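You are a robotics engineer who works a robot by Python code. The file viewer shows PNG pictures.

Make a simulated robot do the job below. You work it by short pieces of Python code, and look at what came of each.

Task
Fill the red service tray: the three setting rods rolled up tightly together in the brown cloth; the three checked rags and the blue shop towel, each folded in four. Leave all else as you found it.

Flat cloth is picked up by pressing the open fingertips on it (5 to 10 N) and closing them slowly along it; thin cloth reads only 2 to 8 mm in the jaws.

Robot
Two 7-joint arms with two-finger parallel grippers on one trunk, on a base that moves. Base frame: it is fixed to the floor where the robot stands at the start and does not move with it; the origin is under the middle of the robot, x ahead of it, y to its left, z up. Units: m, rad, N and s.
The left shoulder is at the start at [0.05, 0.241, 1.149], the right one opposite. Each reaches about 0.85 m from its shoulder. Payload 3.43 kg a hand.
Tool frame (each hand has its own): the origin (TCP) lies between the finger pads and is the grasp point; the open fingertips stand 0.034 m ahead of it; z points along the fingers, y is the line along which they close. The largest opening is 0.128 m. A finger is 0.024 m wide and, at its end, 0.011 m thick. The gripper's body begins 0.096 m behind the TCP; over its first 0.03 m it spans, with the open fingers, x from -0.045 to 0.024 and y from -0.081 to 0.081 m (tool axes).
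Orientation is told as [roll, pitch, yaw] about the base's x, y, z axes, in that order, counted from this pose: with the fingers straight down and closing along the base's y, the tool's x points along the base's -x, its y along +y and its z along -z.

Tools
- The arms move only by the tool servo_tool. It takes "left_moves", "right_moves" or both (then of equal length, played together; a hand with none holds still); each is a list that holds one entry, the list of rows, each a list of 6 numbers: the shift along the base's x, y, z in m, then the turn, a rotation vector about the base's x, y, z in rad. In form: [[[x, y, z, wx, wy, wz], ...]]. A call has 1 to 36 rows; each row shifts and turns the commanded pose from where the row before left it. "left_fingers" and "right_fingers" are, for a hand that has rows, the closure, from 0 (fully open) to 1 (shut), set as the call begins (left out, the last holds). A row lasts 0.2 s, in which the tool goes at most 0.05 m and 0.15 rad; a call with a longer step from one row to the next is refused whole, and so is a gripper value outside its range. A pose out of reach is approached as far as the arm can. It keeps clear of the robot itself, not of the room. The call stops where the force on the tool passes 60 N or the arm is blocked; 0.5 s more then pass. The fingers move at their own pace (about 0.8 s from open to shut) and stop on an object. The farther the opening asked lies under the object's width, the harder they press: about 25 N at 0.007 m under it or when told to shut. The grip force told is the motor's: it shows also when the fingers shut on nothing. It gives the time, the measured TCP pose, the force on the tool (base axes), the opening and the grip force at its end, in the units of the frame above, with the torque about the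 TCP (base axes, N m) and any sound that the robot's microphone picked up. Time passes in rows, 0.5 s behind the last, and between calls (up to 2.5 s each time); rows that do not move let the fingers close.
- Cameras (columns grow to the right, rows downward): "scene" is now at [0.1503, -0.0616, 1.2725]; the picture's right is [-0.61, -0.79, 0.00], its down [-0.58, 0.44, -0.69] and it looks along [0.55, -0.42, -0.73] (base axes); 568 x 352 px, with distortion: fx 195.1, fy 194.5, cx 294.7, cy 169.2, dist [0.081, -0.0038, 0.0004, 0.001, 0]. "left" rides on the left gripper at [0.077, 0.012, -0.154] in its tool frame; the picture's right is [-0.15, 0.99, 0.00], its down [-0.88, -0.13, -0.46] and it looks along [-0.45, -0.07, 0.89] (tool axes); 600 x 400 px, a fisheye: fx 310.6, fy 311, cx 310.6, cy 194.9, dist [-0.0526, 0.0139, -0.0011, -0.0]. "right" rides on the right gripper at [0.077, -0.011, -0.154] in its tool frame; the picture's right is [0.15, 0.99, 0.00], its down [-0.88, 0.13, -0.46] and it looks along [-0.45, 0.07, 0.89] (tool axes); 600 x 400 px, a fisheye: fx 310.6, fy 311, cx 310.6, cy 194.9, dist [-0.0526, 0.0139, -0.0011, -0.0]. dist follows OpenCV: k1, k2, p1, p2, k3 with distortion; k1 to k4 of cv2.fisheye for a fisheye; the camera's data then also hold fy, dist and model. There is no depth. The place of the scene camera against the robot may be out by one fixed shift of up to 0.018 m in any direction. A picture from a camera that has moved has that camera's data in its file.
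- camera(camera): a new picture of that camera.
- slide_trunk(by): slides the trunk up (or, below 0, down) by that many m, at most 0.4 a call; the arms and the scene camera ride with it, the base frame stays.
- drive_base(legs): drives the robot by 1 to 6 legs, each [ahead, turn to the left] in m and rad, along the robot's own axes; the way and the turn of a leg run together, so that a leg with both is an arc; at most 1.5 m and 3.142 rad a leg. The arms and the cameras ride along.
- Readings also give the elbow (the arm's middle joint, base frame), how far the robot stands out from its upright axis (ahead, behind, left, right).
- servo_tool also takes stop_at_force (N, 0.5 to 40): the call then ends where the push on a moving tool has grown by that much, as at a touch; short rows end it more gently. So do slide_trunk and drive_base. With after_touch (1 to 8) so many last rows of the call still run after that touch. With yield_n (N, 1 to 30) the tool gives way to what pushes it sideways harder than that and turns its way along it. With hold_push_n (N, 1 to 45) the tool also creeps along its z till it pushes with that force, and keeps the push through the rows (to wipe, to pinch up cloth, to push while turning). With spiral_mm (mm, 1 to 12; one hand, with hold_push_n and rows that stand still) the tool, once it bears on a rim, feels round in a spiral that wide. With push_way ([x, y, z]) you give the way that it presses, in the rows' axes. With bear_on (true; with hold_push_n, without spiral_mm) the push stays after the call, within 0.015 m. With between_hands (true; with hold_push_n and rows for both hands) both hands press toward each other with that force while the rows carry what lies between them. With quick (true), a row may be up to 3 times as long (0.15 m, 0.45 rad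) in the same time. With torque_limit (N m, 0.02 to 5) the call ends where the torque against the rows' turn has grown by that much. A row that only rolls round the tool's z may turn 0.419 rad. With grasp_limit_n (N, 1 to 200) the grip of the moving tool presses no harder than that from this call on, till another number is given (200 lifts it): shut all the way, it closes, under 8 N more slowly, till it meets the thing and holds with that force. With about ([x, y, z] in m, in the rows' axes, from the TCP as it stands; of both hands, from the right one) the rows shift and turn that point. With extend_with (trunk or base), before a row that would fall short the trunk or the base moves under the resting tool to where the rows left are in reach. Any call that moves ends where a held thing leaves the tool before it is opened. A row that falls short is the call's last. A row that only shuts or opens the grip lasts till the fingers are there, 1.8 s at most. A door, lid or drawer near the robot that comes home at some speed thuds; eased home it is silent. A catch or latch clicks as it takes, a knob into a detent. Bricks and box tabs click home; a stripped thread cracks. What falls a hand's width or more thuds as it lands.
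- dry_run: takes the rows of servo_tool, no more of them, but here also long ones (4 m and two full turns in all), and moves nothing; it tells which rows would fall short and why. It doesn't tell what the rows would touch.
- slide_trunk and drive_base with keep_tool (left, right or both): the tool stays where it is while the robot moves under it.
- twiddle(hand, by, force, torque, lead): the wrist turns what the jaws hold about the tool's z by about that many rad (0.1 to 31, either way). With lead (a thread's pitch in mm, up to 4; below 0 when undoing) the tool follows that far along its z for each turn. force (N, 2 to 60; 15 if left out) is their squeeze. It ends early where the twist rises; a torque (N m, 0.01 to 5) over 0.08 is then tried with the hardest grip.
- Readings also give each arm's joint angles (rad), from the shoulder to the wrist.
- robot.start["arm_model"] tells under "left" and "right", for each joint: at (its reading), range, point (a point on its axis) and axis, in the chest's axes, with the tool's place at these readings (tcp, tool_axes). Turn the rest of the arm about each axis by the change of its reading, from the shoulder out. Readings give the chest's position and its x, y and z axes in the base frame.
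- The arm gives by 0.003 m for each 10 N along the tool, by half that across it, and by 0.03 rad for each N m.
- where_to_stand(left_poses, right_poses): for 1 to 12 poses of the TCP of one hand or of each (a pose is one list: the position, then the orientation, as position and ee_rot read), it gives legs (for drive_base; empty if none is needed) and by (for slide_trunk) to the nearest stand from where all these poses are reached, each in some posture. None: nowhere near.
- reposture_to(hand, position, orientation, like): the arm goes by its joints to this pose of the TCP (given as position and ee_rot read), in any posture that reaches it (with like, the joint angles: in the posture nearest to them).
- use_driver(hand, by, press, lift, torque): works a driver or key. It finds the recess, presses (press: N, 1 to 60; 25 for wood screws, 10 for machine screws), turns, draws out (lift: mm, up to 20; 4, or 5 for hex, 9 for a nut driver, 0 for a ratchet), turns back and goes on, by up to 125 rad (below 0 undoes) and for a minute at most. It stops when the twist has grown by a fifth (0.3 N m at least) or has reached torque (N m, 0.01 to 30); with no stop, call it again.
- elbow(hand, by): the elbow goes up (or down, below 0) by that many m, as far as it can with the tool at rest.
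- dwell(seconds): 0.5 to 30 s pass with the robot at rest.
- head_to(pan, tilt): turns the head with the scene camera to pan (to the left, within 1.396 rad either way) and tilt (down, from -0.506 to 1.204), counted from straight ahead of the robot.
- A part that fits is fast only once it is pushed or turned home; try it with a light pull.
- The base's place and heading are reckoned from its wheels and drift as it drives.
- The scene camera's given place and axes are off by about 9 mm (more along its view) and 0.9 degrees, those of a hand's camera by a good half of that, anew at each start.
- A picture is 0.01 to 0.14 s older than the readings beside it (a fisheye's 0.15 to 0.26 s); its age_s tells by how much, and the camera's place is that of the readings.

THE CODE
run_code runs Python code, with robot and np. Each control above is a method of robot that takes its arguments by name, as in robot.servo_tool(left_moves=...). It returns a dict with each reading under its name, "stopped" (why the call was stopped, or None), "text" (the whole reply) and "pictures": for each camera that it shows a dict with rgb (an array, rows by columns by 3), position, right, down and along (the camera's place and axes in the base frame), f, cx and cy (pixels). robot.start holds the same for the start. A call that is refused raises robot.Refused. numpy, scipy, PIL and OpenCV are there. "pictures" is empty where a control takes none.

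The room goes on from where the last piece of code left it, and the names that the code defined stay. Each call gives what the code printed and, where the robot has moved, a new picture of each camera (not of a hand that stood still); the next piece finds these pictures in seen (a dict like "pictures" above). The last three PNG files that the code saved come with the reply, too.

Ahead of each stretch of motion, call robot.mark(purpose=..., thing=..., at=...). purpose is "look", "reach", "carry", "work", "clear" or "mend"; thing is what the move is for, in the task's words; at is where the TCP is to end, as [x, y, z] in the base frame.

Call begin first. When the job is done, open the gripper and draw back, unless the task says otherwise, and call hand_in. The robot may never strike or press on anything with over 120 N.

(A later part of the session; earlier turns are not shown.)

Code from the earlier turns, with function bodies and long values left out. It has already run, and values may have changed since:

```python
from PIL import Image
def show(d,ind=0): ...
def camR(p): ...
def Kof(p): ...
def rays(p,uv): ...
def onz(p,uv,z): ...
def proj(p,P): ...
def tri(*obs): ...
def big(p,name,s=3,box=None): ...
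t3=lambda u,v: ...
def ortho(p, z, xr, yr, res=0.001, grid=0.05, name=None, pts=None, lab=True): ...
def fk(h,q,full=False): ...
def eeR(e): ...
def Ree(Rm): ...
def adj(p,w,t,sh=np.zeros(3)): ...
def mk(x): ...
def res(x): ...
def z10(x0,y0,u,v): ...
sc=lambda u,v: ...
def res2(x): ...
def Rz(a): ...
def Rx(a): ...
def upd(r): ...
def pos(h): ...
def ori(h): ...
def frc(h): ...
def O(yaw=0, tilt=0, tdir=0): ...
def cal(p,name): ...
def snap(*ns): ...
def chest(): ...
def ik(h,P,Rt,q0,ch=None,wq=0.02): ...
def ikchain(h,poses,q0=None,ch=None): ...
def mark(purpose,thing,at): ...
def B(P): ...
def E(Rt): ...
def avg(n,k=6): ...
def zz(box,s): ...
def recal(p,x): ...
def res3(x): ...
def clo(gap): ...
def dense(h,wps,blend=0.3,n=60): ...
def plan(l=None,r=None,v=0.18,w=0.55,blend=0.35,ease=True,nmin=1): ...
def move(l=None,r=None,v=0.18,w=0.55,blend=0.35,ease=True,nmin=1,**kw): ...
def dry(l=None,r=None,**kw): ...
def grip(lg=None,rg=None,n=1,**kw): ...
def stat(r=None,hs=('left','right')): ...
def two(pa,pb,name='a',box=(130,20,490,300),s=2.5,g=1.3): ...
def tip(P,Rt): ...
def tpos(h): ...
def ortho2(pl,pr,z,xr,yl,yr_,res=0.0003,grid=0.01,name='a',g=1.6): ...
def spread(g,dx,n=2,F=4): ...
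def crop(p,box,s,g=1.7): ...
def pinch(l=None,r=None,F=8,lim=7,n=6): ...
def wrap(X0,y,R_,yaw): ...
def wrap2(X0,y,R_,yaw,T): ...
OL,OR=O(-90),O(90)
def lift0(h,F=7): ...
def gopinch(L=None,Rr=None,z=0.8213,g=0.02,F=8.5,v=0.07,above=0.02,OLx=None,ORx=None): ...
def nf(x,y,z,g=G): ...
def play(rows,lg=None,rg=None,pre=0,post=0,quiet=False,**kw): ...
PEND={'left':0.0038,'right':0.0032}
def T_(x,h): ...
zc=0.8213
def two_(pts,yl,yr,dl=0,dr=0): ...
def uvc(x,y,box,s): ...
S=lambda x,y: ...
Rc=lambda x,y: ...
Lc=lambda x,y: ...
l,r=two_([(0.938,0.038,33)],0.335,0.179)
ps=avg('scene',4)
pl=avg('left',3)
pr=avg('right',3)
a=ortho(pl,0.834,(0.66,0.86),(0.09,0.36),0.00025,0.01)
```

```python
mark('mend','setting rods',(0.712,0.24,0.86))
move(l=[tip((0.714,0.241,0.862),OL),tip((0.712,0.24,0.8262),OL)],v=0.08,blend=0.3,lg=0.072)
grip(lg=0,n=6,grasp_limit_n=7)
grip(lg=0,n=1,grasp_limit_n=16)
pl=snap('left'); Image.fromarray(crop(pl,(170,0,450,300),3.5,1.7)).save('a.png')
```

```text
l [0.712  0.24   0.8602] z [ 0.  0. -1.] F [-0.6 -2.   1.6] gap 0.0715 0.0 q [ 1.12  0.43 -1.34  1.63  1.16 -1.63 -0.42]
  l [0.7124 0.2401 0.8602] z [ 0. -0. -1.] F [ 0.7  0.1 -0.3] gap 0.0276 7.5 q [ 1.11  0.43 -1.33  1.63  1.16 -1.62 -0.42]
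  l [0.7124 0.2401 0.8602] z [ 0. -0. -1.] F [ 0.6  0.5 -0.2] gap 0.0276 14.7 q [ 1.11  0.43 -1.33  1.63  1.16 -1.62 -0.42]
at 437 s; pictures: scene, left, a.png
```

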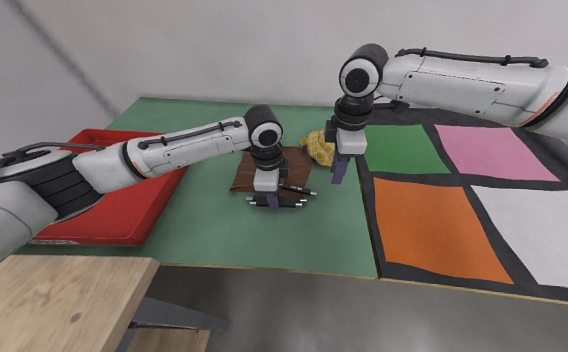

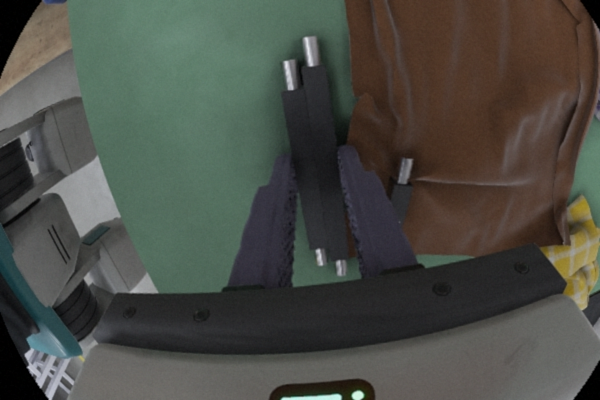

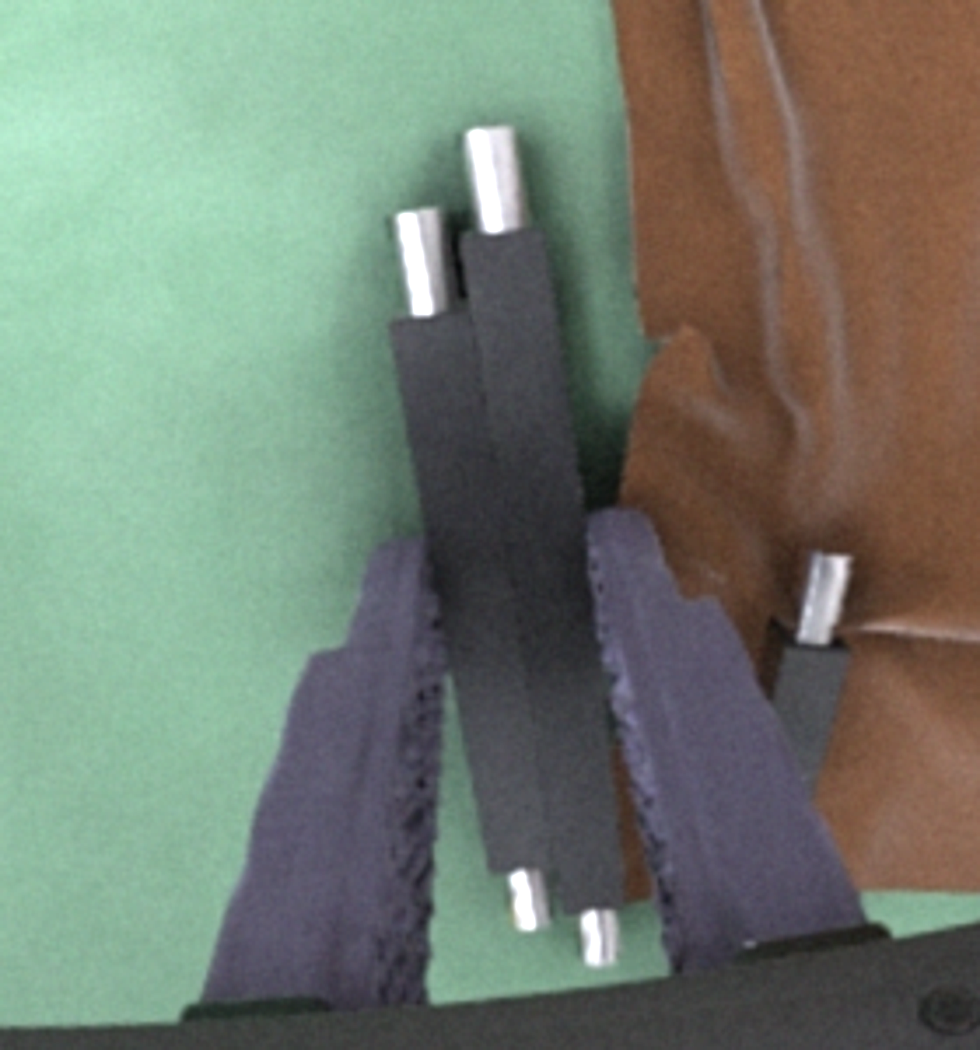

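```python
R125=O(77,18,77); Rpl=O(90,18,90)
print(np.round(R125[:,1],3),np.round(Rpl[:,1],3))
x=robot.dry_run(right_moves=[plan(None,[tip((0.757,0.18,0.86),R125),tip((0.822,0.265,0.842),Rpl)],v=0.24,w=0.7,ease=False)['right'].tolist()]); print(x['text'][:300])
mark('mend','setting rods',(0.757,0.17,0.86))
move(l=[tip((0.712,0.25,0.862),OL),tip((0.76,0.35,0.875),OL),tip((0.79,0.385,0.875),OL),tip((0.80,0.39,0.875),OL)],
     r=[tip((0.745,0.08,0.905),O(87,4,77)),tip((0.752,0.15,0.885),O(79,15,77)),tip((0.757,0.179,0.862),R125),tip((0.757,0.18,0.85),R125)],v=0.14,blend=0.35,rg=0.028,post=1)
pr=avg('right',3)
a=ortho(pr,0.835,(0.70,0.82),(0.10,0.27),0.0002,0.01)
Image.fromarray(np.clip(a*1.7,0,255).astype(np.uint8)).save('a.png')
```

```text
[-0.974  0.225  0.   ] [-1.  0.  0.]
every row is in reach
  l [0.8006 0.3895 0.9087] z [ 0.  0. -1.] F [ 0.8 -0.2 -0.2] gap 0.0276 13.8 q [ 1.24  0.64 -1.25  1.38  1.28 -1.64 -0.88]
  r [0.7548 0.1694 0.882 ] z [ 0.07  0.3  -0.95] F [-0.1  0.   0.1] gap 0.029 0.0 q [ 1.3   0.32 -1.52  1.47  1.38 -1.2  -0.22]
at 442 s; pictures: scene, right, left, a.png
```

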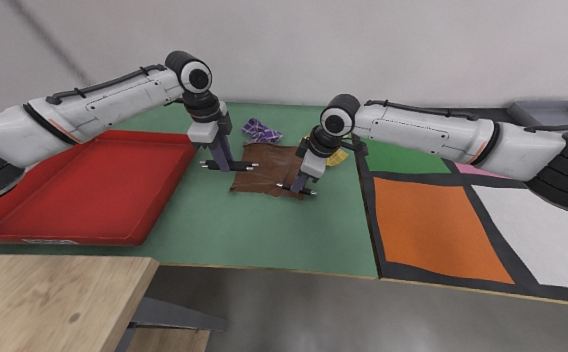

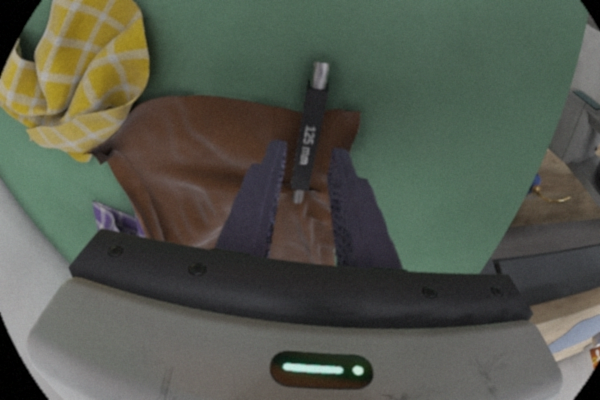

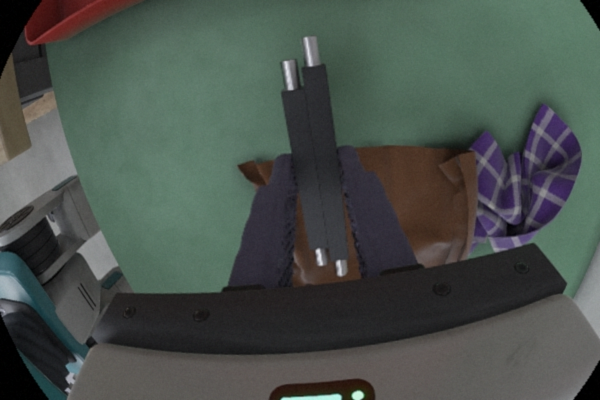

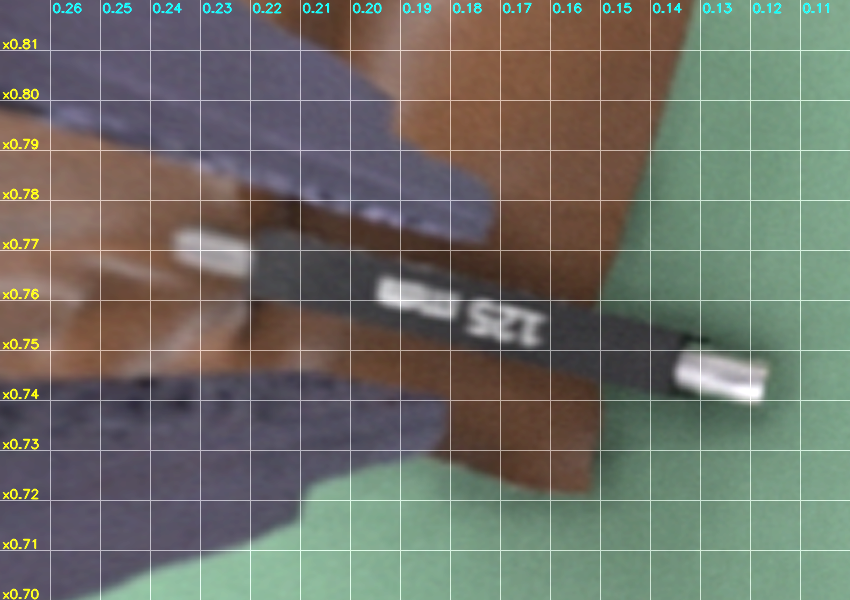

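```python
move(r=[tip((0.757,0.178,0.8285),R125)],v=0.06,quiet=True)
grip(rg=0,n=3,grasp_limit_n=14)
move(r=[tip((0.757,0.172,0.86),R125),tip((0.785,0.115,0.885),O(86,18,86))],v=0.12,post=2)
ps=avg('scene',4)
ortho(ps,0.823,(0.68,1.0),(0.08,0.45),0.0004,0.02,'a')
Image.fromarray(crop(ps,(215,125,335,215),10,2.0)).save('b.png')
```

```text
r [0.755  0.1684 0.8609] z [ 0.07  0.3  -0.95] F [-0.8  0.9  0. ] gap 0.0136 14.5 q [ 1.26  0.31 -1.53  1.43  1.36 -1.18 -0.24]
  r [0.7845 0.1045 0.9182] z [ 0.02  0.31 -0.95] F [-0.2  1.2 -1.5] gap 0.0136 14.2 q [ 1.35  0.43 -1.45  1.4   1.54 -1.3  -0.58]
at 449 s; pictures: scene, right, a.png, b.png
```

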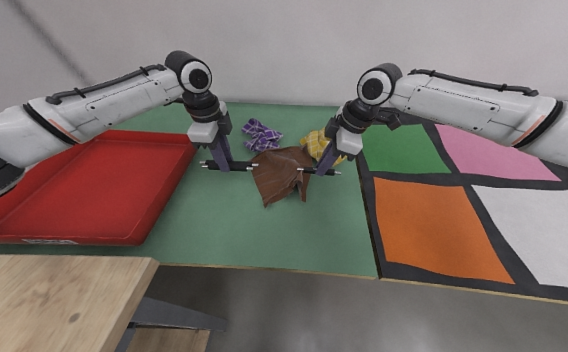

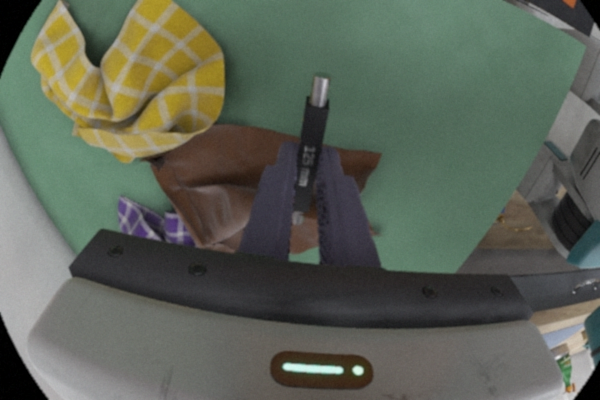

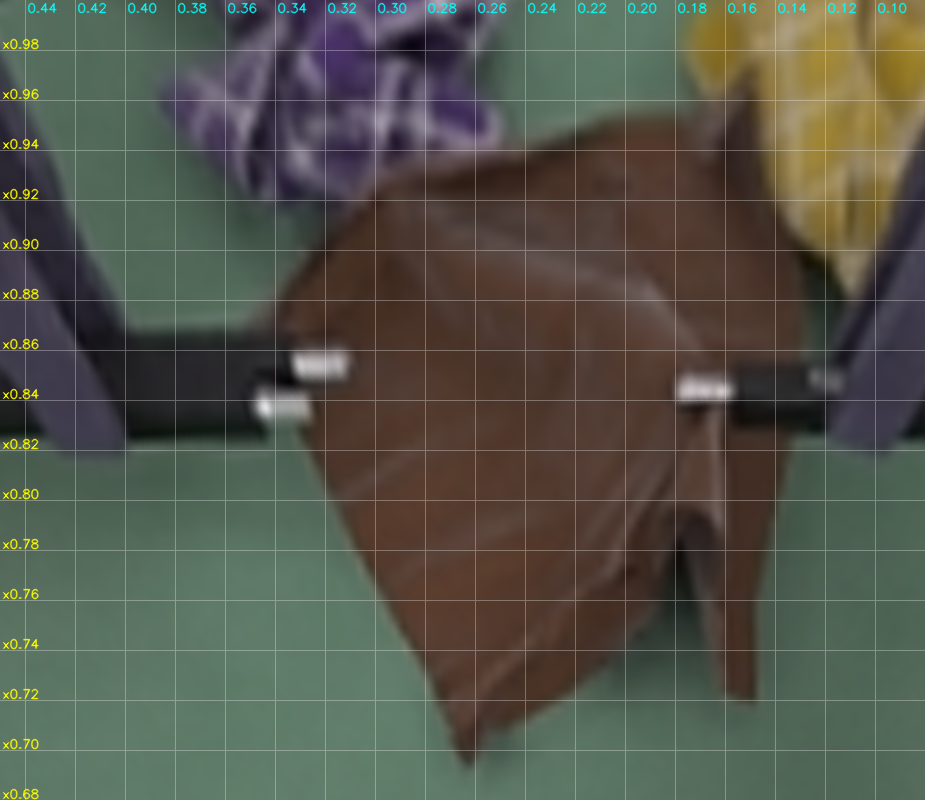

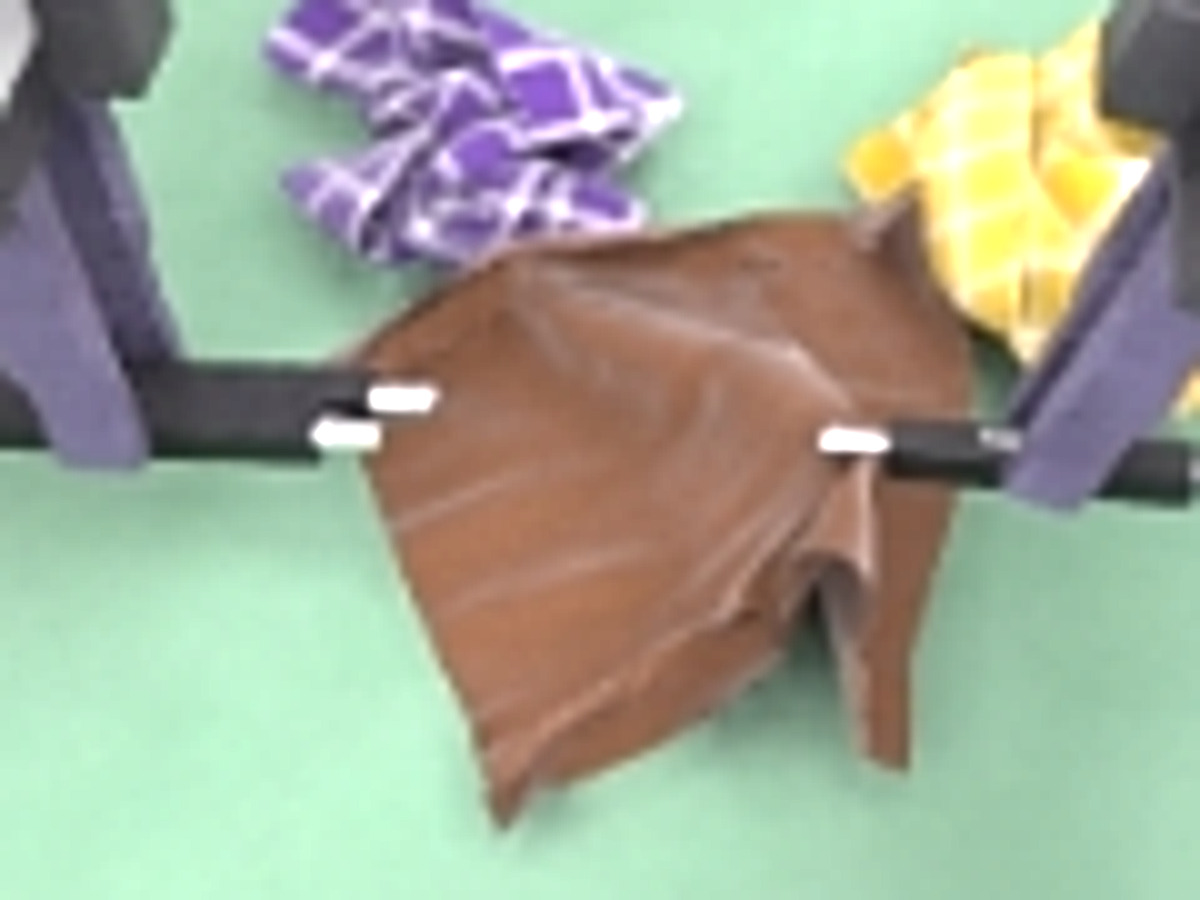

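```python
ps=avg('scene',10); pl=avg('left',6); pr=avg('right',6)
Image.fromarray(crop(ps,(280,155,325,210),18,2.2)).save('a.png')
Image.fromarray(crop(pr,(255,160,355,265),9,2.2)).save('b.png')
Image.fromarray(crop(pl,(240,150,440,300),6,2.0)).save('c.png')
```

```text
at 452 s; pictures: a.png, b.png, c.png
```

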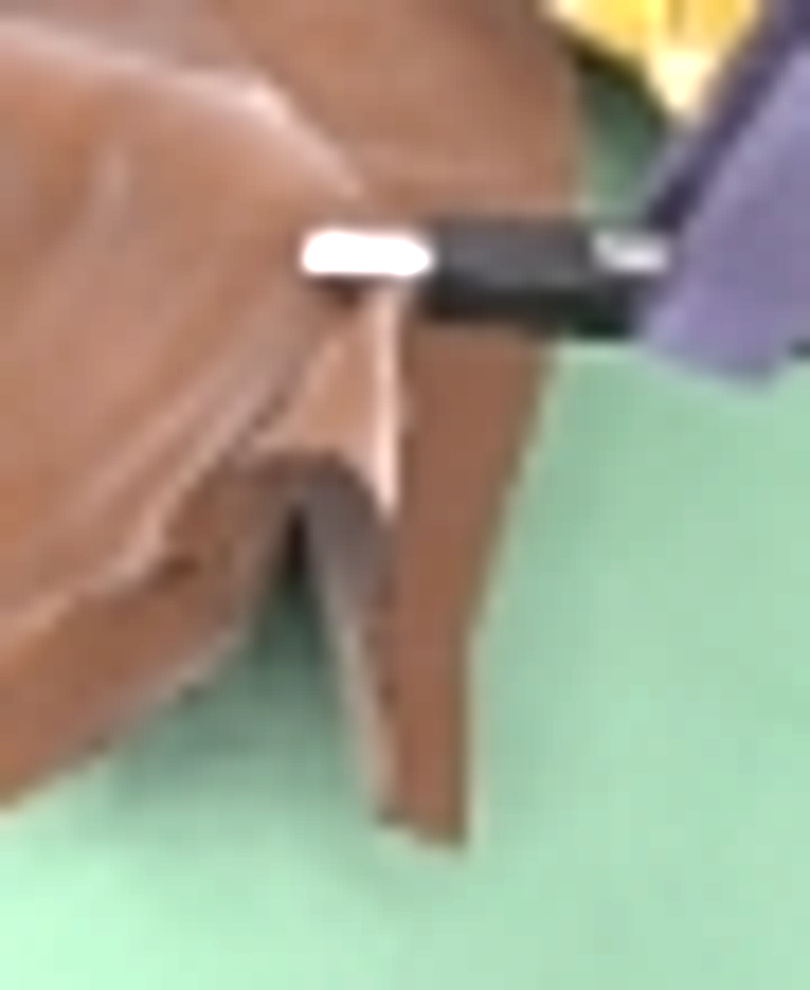

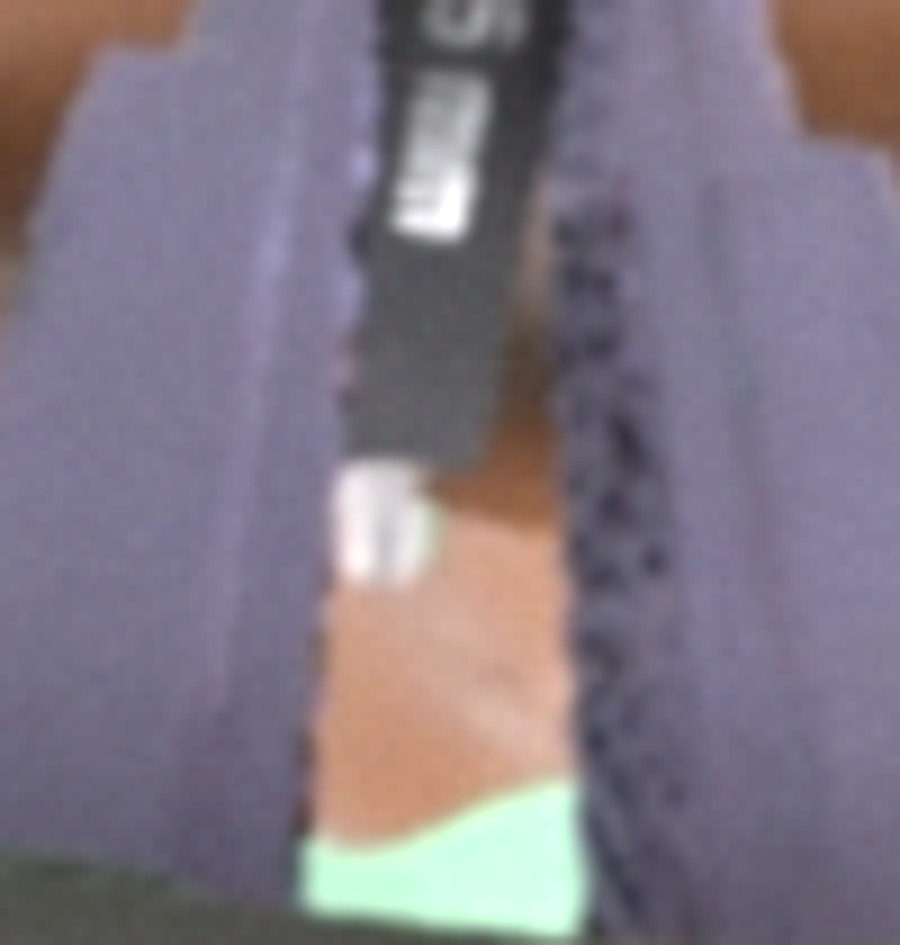

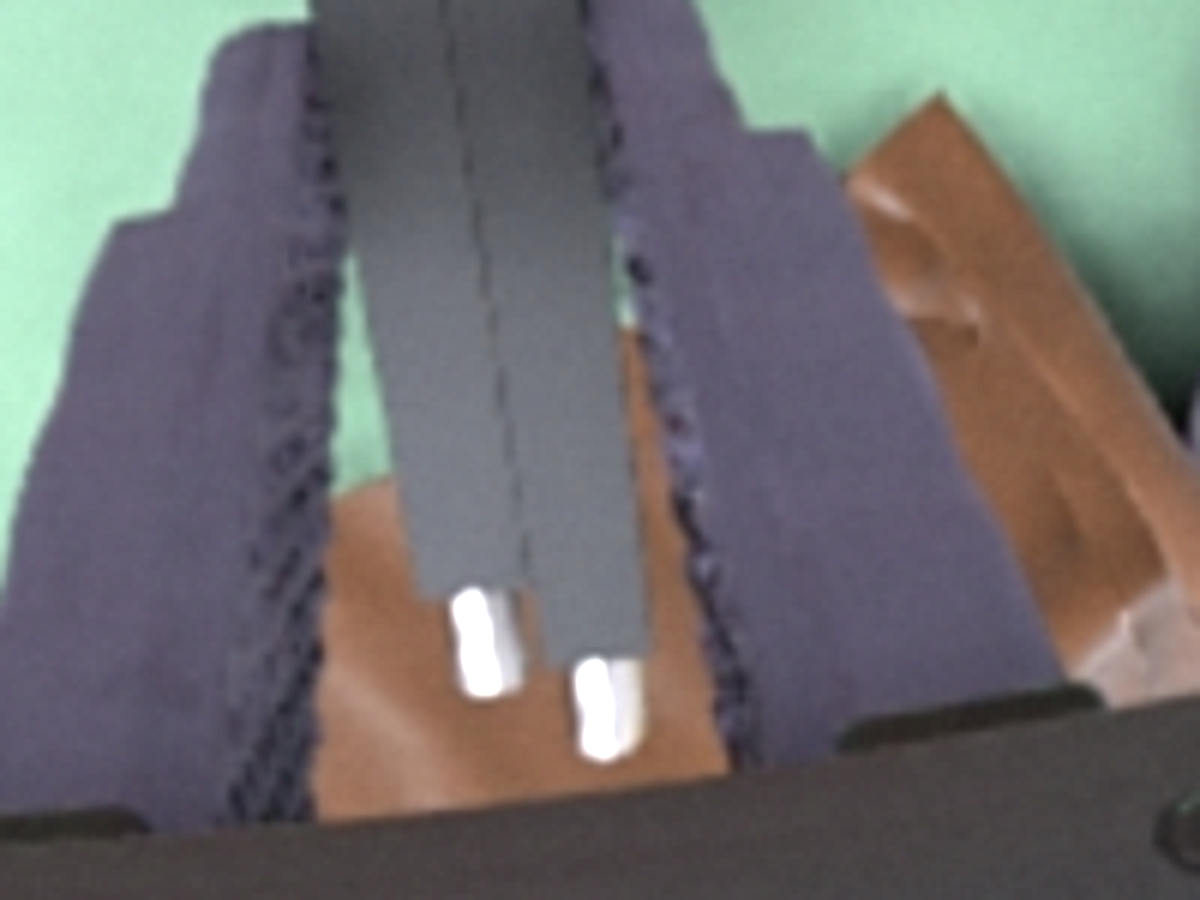

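```python
mark('mend','setting rods',(0.582,0.36,0.86))
move(l=[tip((0.62,0.365,0.872),OL),tip((0.582,0.36,0.85),OL),tip((0.582,0.36,0.8262),OL)],v=0.15,blend=0.35)
grip(lg=0.042,n=2,quiet=True)
mark('mend','brown cloth',(0.725,0.255,0.86))
move(l=[tip((0.584,0.36,0.865),OL),tip((0.66,0.31,0.875),OL),tip((0.72,0.275,0.86),OL)],v=0.15,blend=0.35,post=1)
ps=avg('scene',3); pl=avg('left',3)
a=ortho(pl,0.823,(0.64,0.92),(0.12,0.40),0.0003,0.02)
Image.fromarray(np.clip(a*1.7,0,255).astype(np.uint8)).save('a.png')
```

```text
l [0.5817 0.3602 0.8602] z [-0. -0. -1.] F [ 1.  -0.6  1.9] gap 0.0276 14.7 q [ 0.95  0.97 -1.32  2.26  1.14 -1.57 -0.32]
  l [0.7197 0.275  0.8943] z [ 0. -0. -1.] F [-0.4 -0.2  0.6] gap 0.0414 0.0 q [ 1.18  0.53 -1.3   1.69  1.24 -1.67 -0.47]
at 458 s; pictures: scene, left, a.png
```

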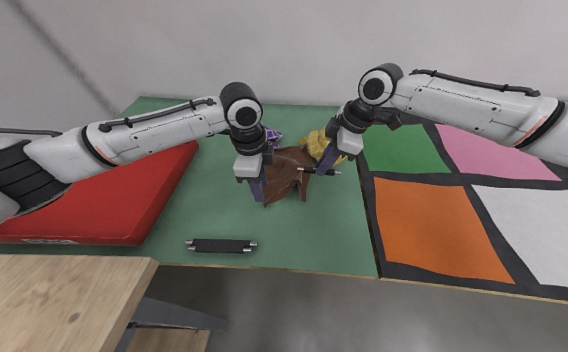

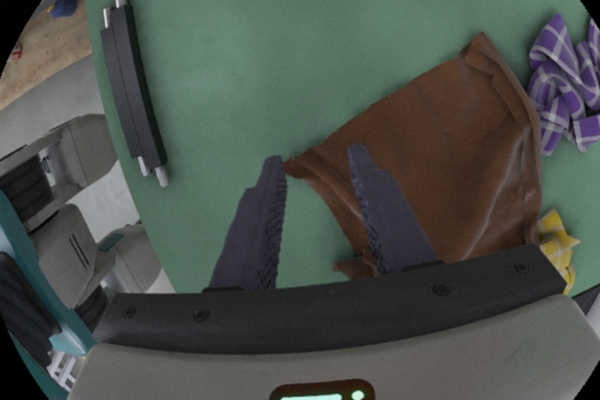

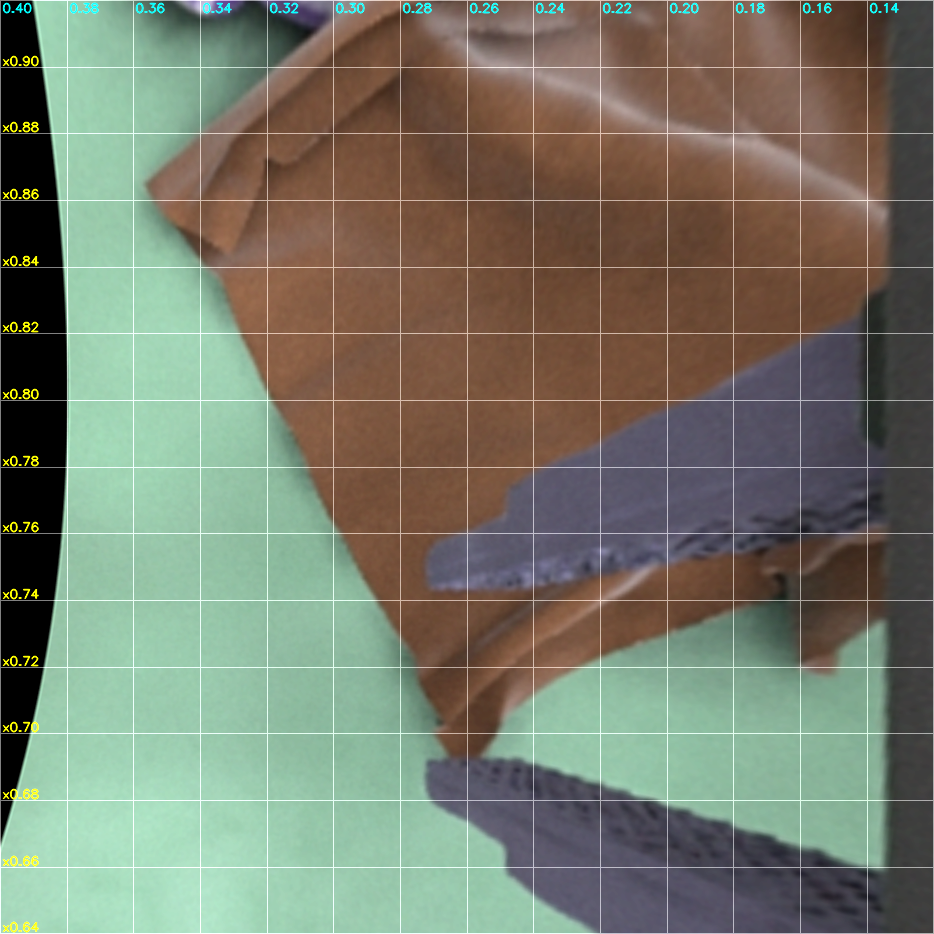

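```python
mark('mend','brown cloth',(0.665,0.365,0.855))
move(l=[tip((0.742,0.264,0.84),O(-66)),tip((0.745,0.262,0.8228),O(-63))],v=0.08,lg=0.0,grasp_limit_n=6,quiet=True)
play({'left':np.zeros((4,6))},hold_push_n=6); PEND['left']=0
p0=pos('left'); zl=p0[2]-0.0003*frc('left')[2]-0.034
print(p0,zl)
rows=plan(l=[((0.705,0.315,p0[2]),O(-78)),((0.667,0.36,p0[2]),O(-90))],r=[tip((0.725,0.15,0.87),O(88,18,88)),tip((0.662,0.168,0.848),Rpl)],v=0.08,blend=0.45)
play(rows,post=1); PEND['left']=0.0003*max(0,frc('left')[2])
ps=avg('scene',3)
ortho(ps,0.823,(0.55,0.95),(0.05,0.48),0.0004,0.02,'a')
```

```text
l [0.7455 0.2618 0.8559] z [-0. -0. -1.] F [ 0.  -1.6  5.5] gap 0.0016 25.2 q [ 1.11  0.43 -1.28  1.51  1.15 -1.62 -0.09]
[0.7455 0.2618 0.8559] 0.8202499999999999
  l [0.6664 0.3564 0.8562] z [ 0.01 -0.01 -1.  ] F [ 3.1 -7.8  5.4] gap 0.0021 5.8 q [ 1.03  0.84 -1.29  1.95  1.19 -1.56 -0.51]
  r [0.6608 0.1602 0.881 ] z [ 0.    0.32 -0.95] F [ 0.6  5.7 -2.6] gap 0.0136 14.5 q [ 1.26  0.45 -1.54  1.82  1.34 -1.22 -0.22]
at 464 s; pictures: scene, right, left, a.png
```

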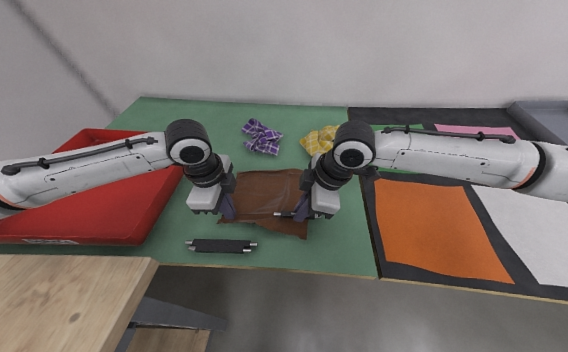

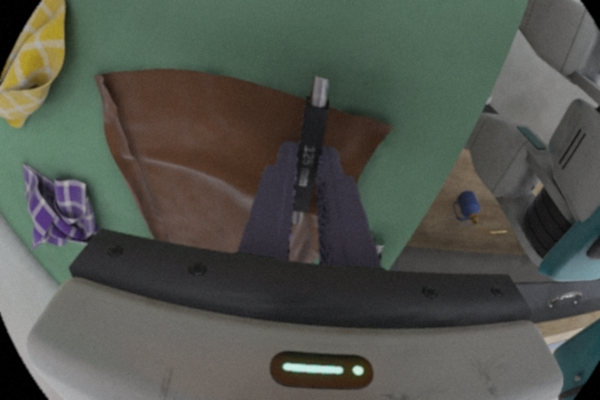

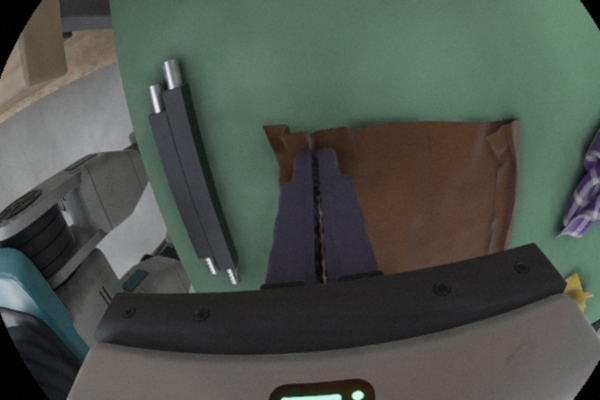

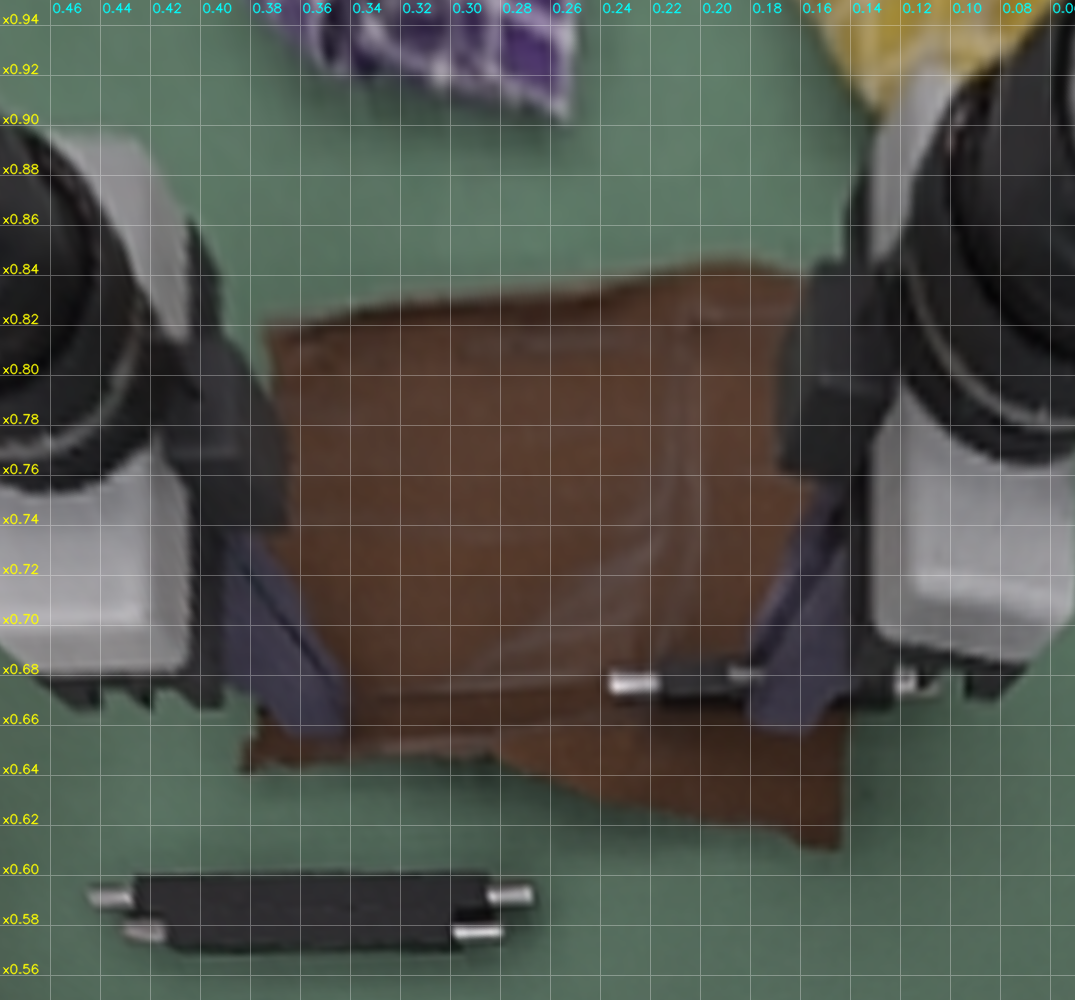

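```python
mark('mend','125 mm setting rod',(0.661,0.135,0.885))
grip(lg=0,rg=0,n=1,grasp_limit_n=22,quiet=True)
PEND['left']=0.0003*max(0,frc('left')[2])
P=pos('right')
rows=plan(r=[(P+np.array([0,-0.028,0.006]),ori('right'))],v=0.02,ease=False)
r=play(rows,stop_at_force=12)
pr=snap('right'); ps=avg('scene',3)
Image.fromarray(crop(ps,(205,155,345,260),8,2.0)).save('a.png')
```

```text
r [0.6613 0.1286 0.8869] z [ 0.    0.31 -0.95] F [-0.9  1.8 -1.4] gap 0.0133 24.7 q [ 1.26  0.54 -1.53  1.87  1.36 -1.23 -0.27]
at 467 s; pictures: scene, right, left, a.png
```

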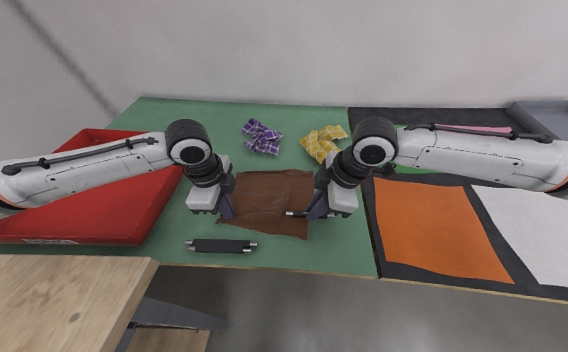

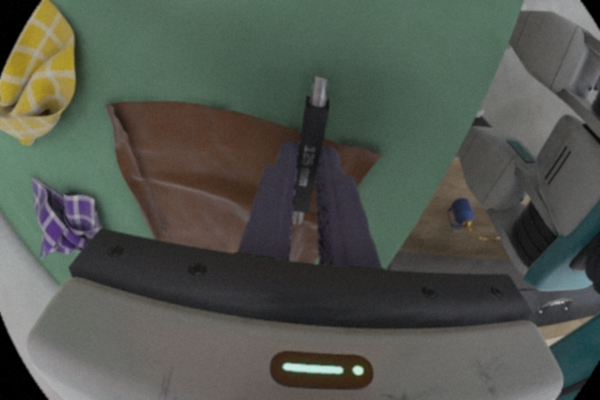

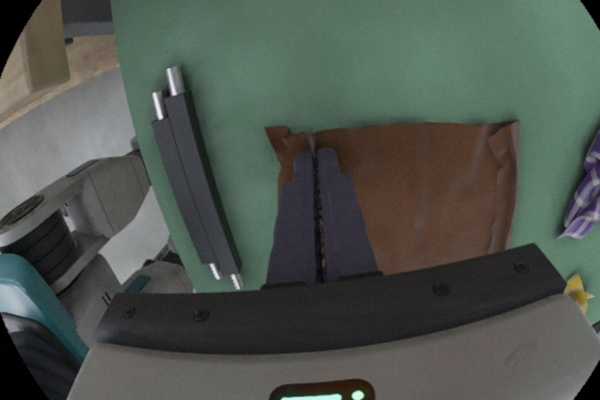

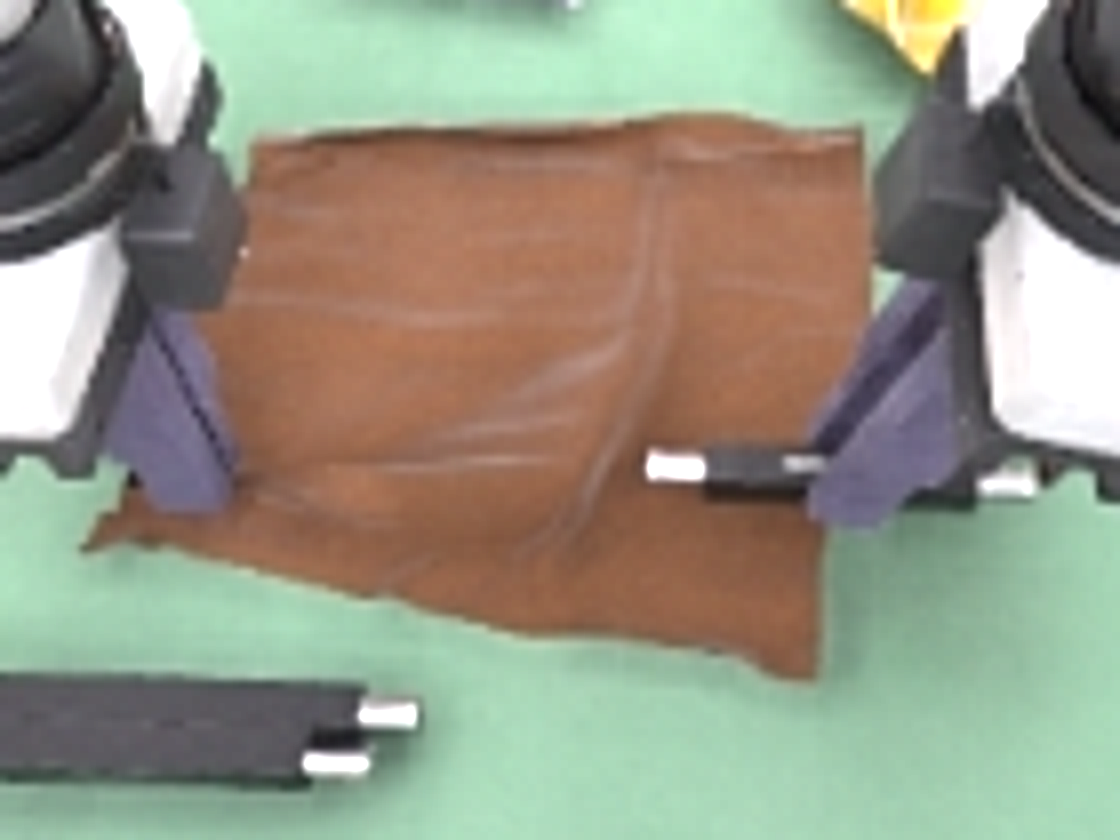

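```python
mark('mend','125 mm setting rod',(0.582,0.345,0.875))
P=pos('left')
move(l=[(P+np.array([0,0,0.003]),OL)],v=0.05,ease=False,lg=0.025,post=2,quiet=True)
move(l=[tip((0.675,0.365,0.865),OL),tip((0.76,0.43,0.90),OL),tip((0.78,0.45,0.91),OL),tip((0.78,0.45,0.91),OL)],
     r=[tip((0.655,0.16,0.875),Rpl),tip((0.61,0.25,0.878),Rpl),tip((0.584,0.33,0.87),Rpl),tip((0.582,0.35,0.858),Rpl)],v=0.15,blend=0.4,post=1)
ps=avg('scene',4); pl=avg('left',3); pr=avg('right',3)
a=ortho(pr,0.834,(0.53,0.66),(0.24,0.47),0.0002,0.01)
Image.fromarray(np.clip(a*1.7,0,255).astype(np.uint8)).save('a.png')
Image.fromarray(crop(ps,(180,155,345,265),7,2.0)).save('b.png')
two(pl,pr,'c',box=(50,0,550,300),s=1.8,g=1.5)
```

```text
l [0.7801 0.4501 0.9444] z [-0.   -0.01 -1.  ] F [-0.9 -1.2  0. ] gap 0.0246 0.1 q [ 1.26  0.82 -1.2   1.49  1.35 -1.69 -0.95]
  r [0.5822 0.3406 0.8901] z [ 0.    0.31 -0.95] F [-0.2  0.5 -0.6] gap 0.0133 25.1 q [ 1.26 -0.11 -1.6   1.58  1.22 -1.27  0.13]
at 470 s; pictures: scene, right, left, a.png, b.png, c.png
```

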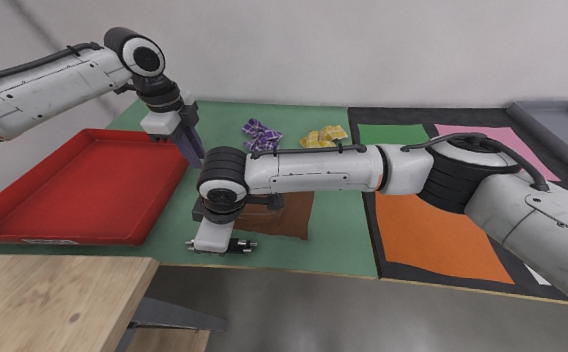

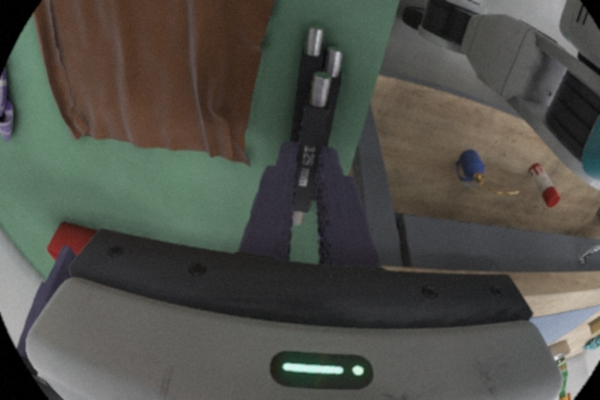

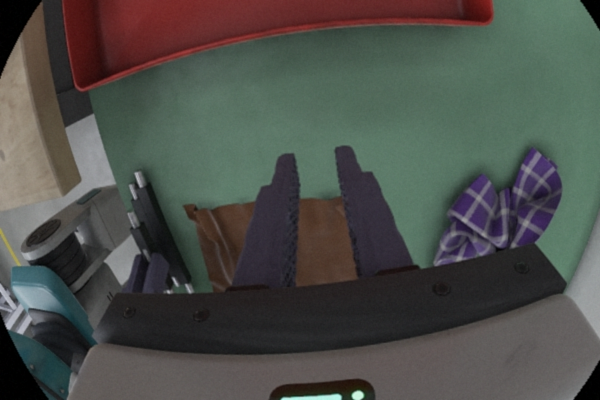

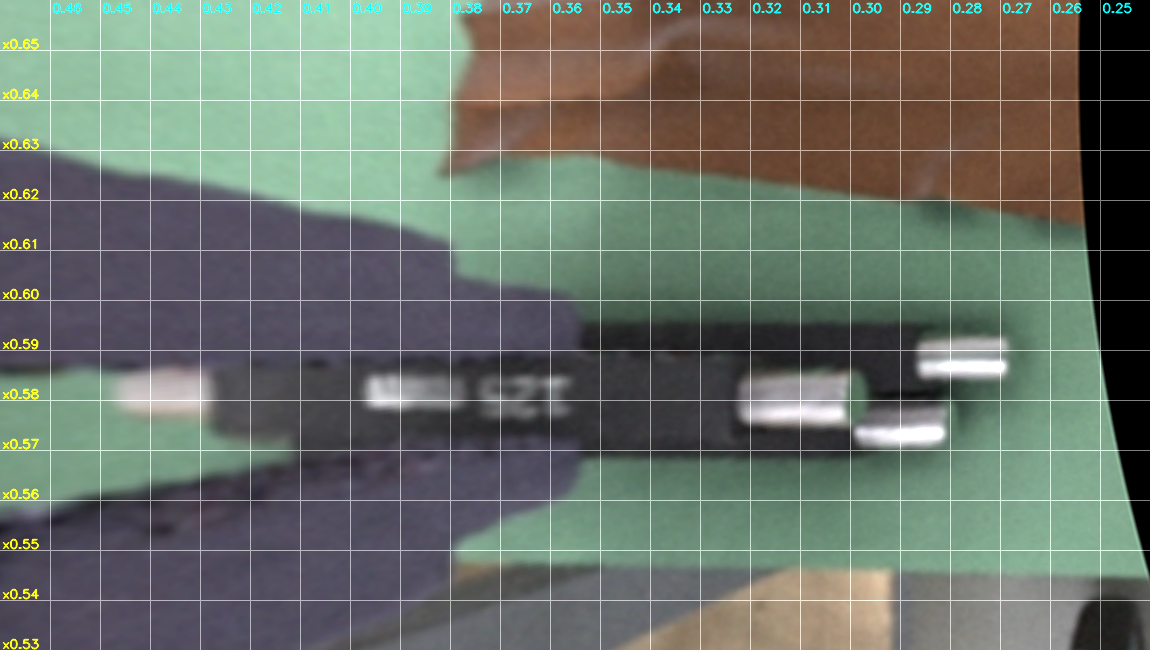

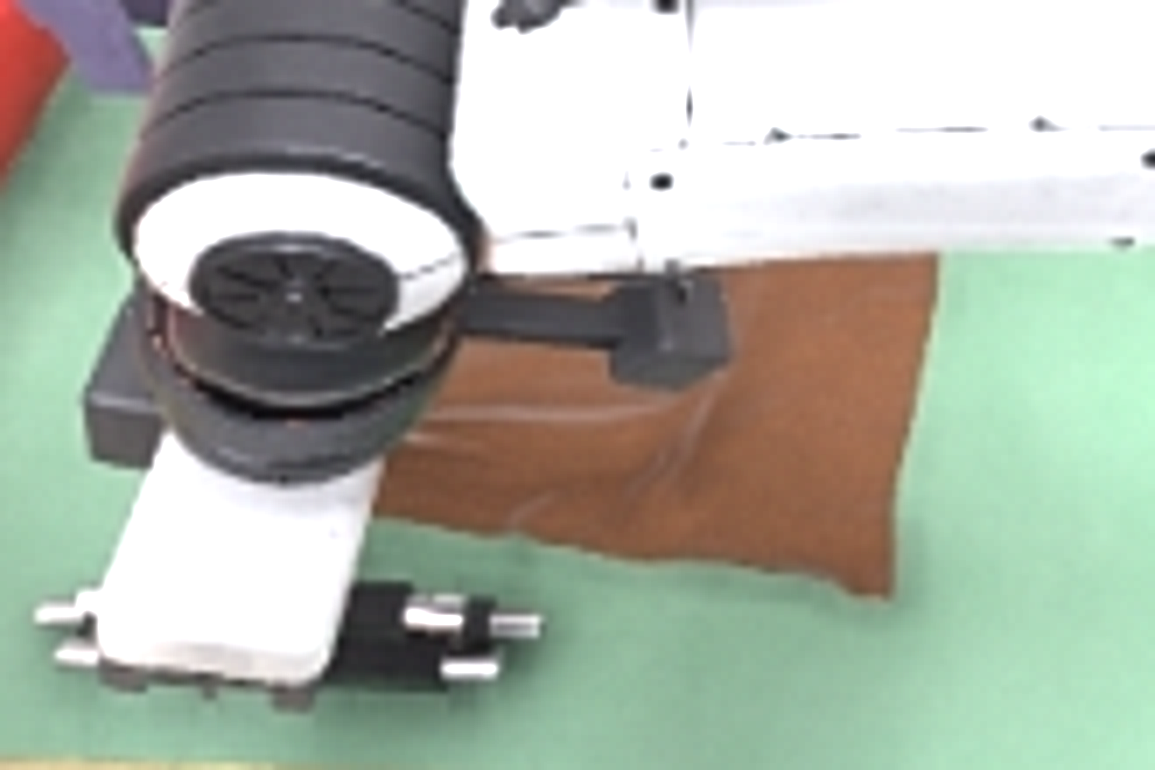

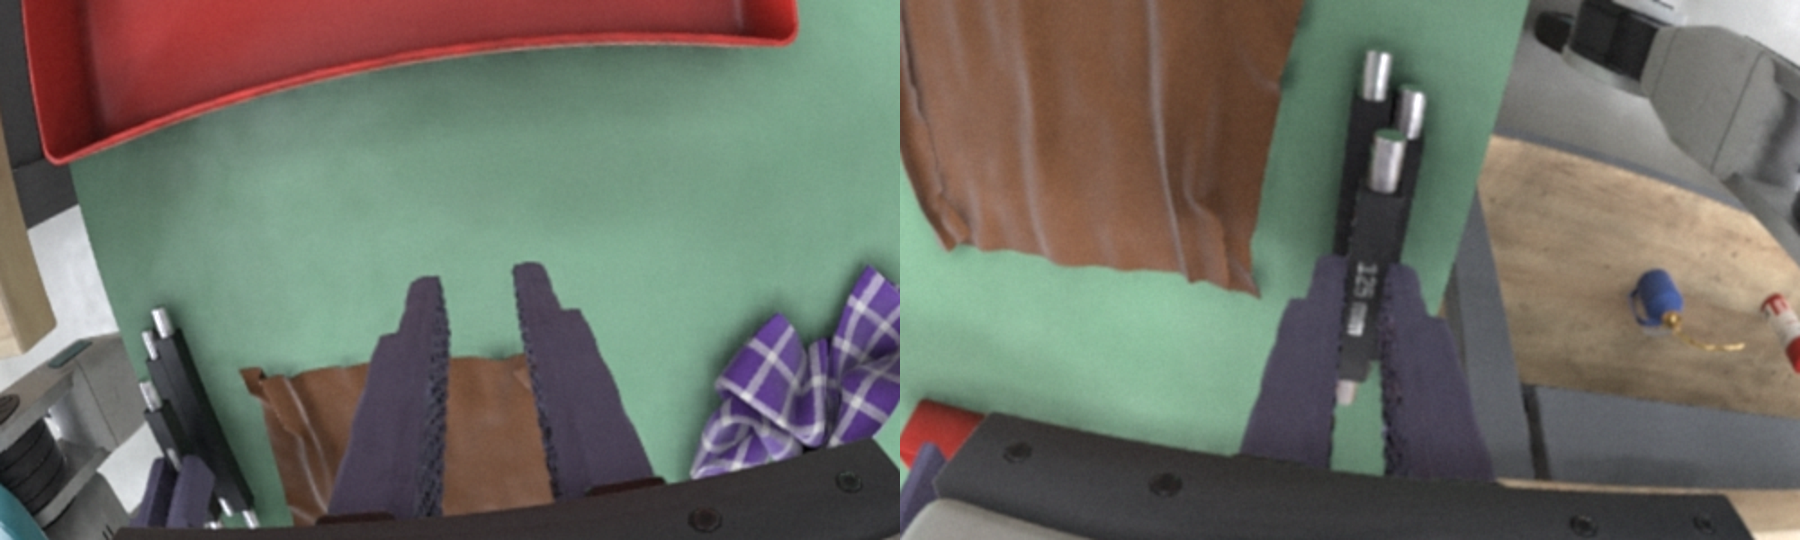

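```python
move(r=[tip((0.582,0.355,0.8418),Rpl)],v=0.05)
grip(rg=0.028,n=2,quiet=True)
mark('mend','brown cloth',(0.70,0.13,0.94))
move(r=[tip((0.583,0.345,0.88),Rpl),tip((0.64,0.20,0.91),O(90,8,90)),tip((0.70,0.10,0.915),O(90))],v=0.17,blend=0.35,post=1)
ps=avg('scene',6); pl=avg('left',3); pr=avg('right',3)
a=ortho(ps,0.823,(0.54,0.90),(0.08,0.48),0.0004,0.02); Image.fromarray(np.clip(a*1.7,0,255).astype(np.uint8)).save('a.png')
two(pl,pr,'c',box=(50,50,550,320),s=1.8,g=1.5)
```

```text
r [0.5816 0.3441 0.8742] z [-0.01  0.31 -0.95] F [-0.2  0.2  0.2] gap 0.0133 24.9 q [ 1.24 -0.13 -1.62  1.54  1.21 -1.24  0.1 ]
  r [0.7007 0.0995 0.9489] z [ 0. -0. -1.] F [-1.4  1.8  0.1] gap 0.0283 0.0 q [ 1.48  0.38 -1.53  1.68  1.48 -1.59 -0.27]
at 475 s; pictures: scene, right, a.png, c.png
```

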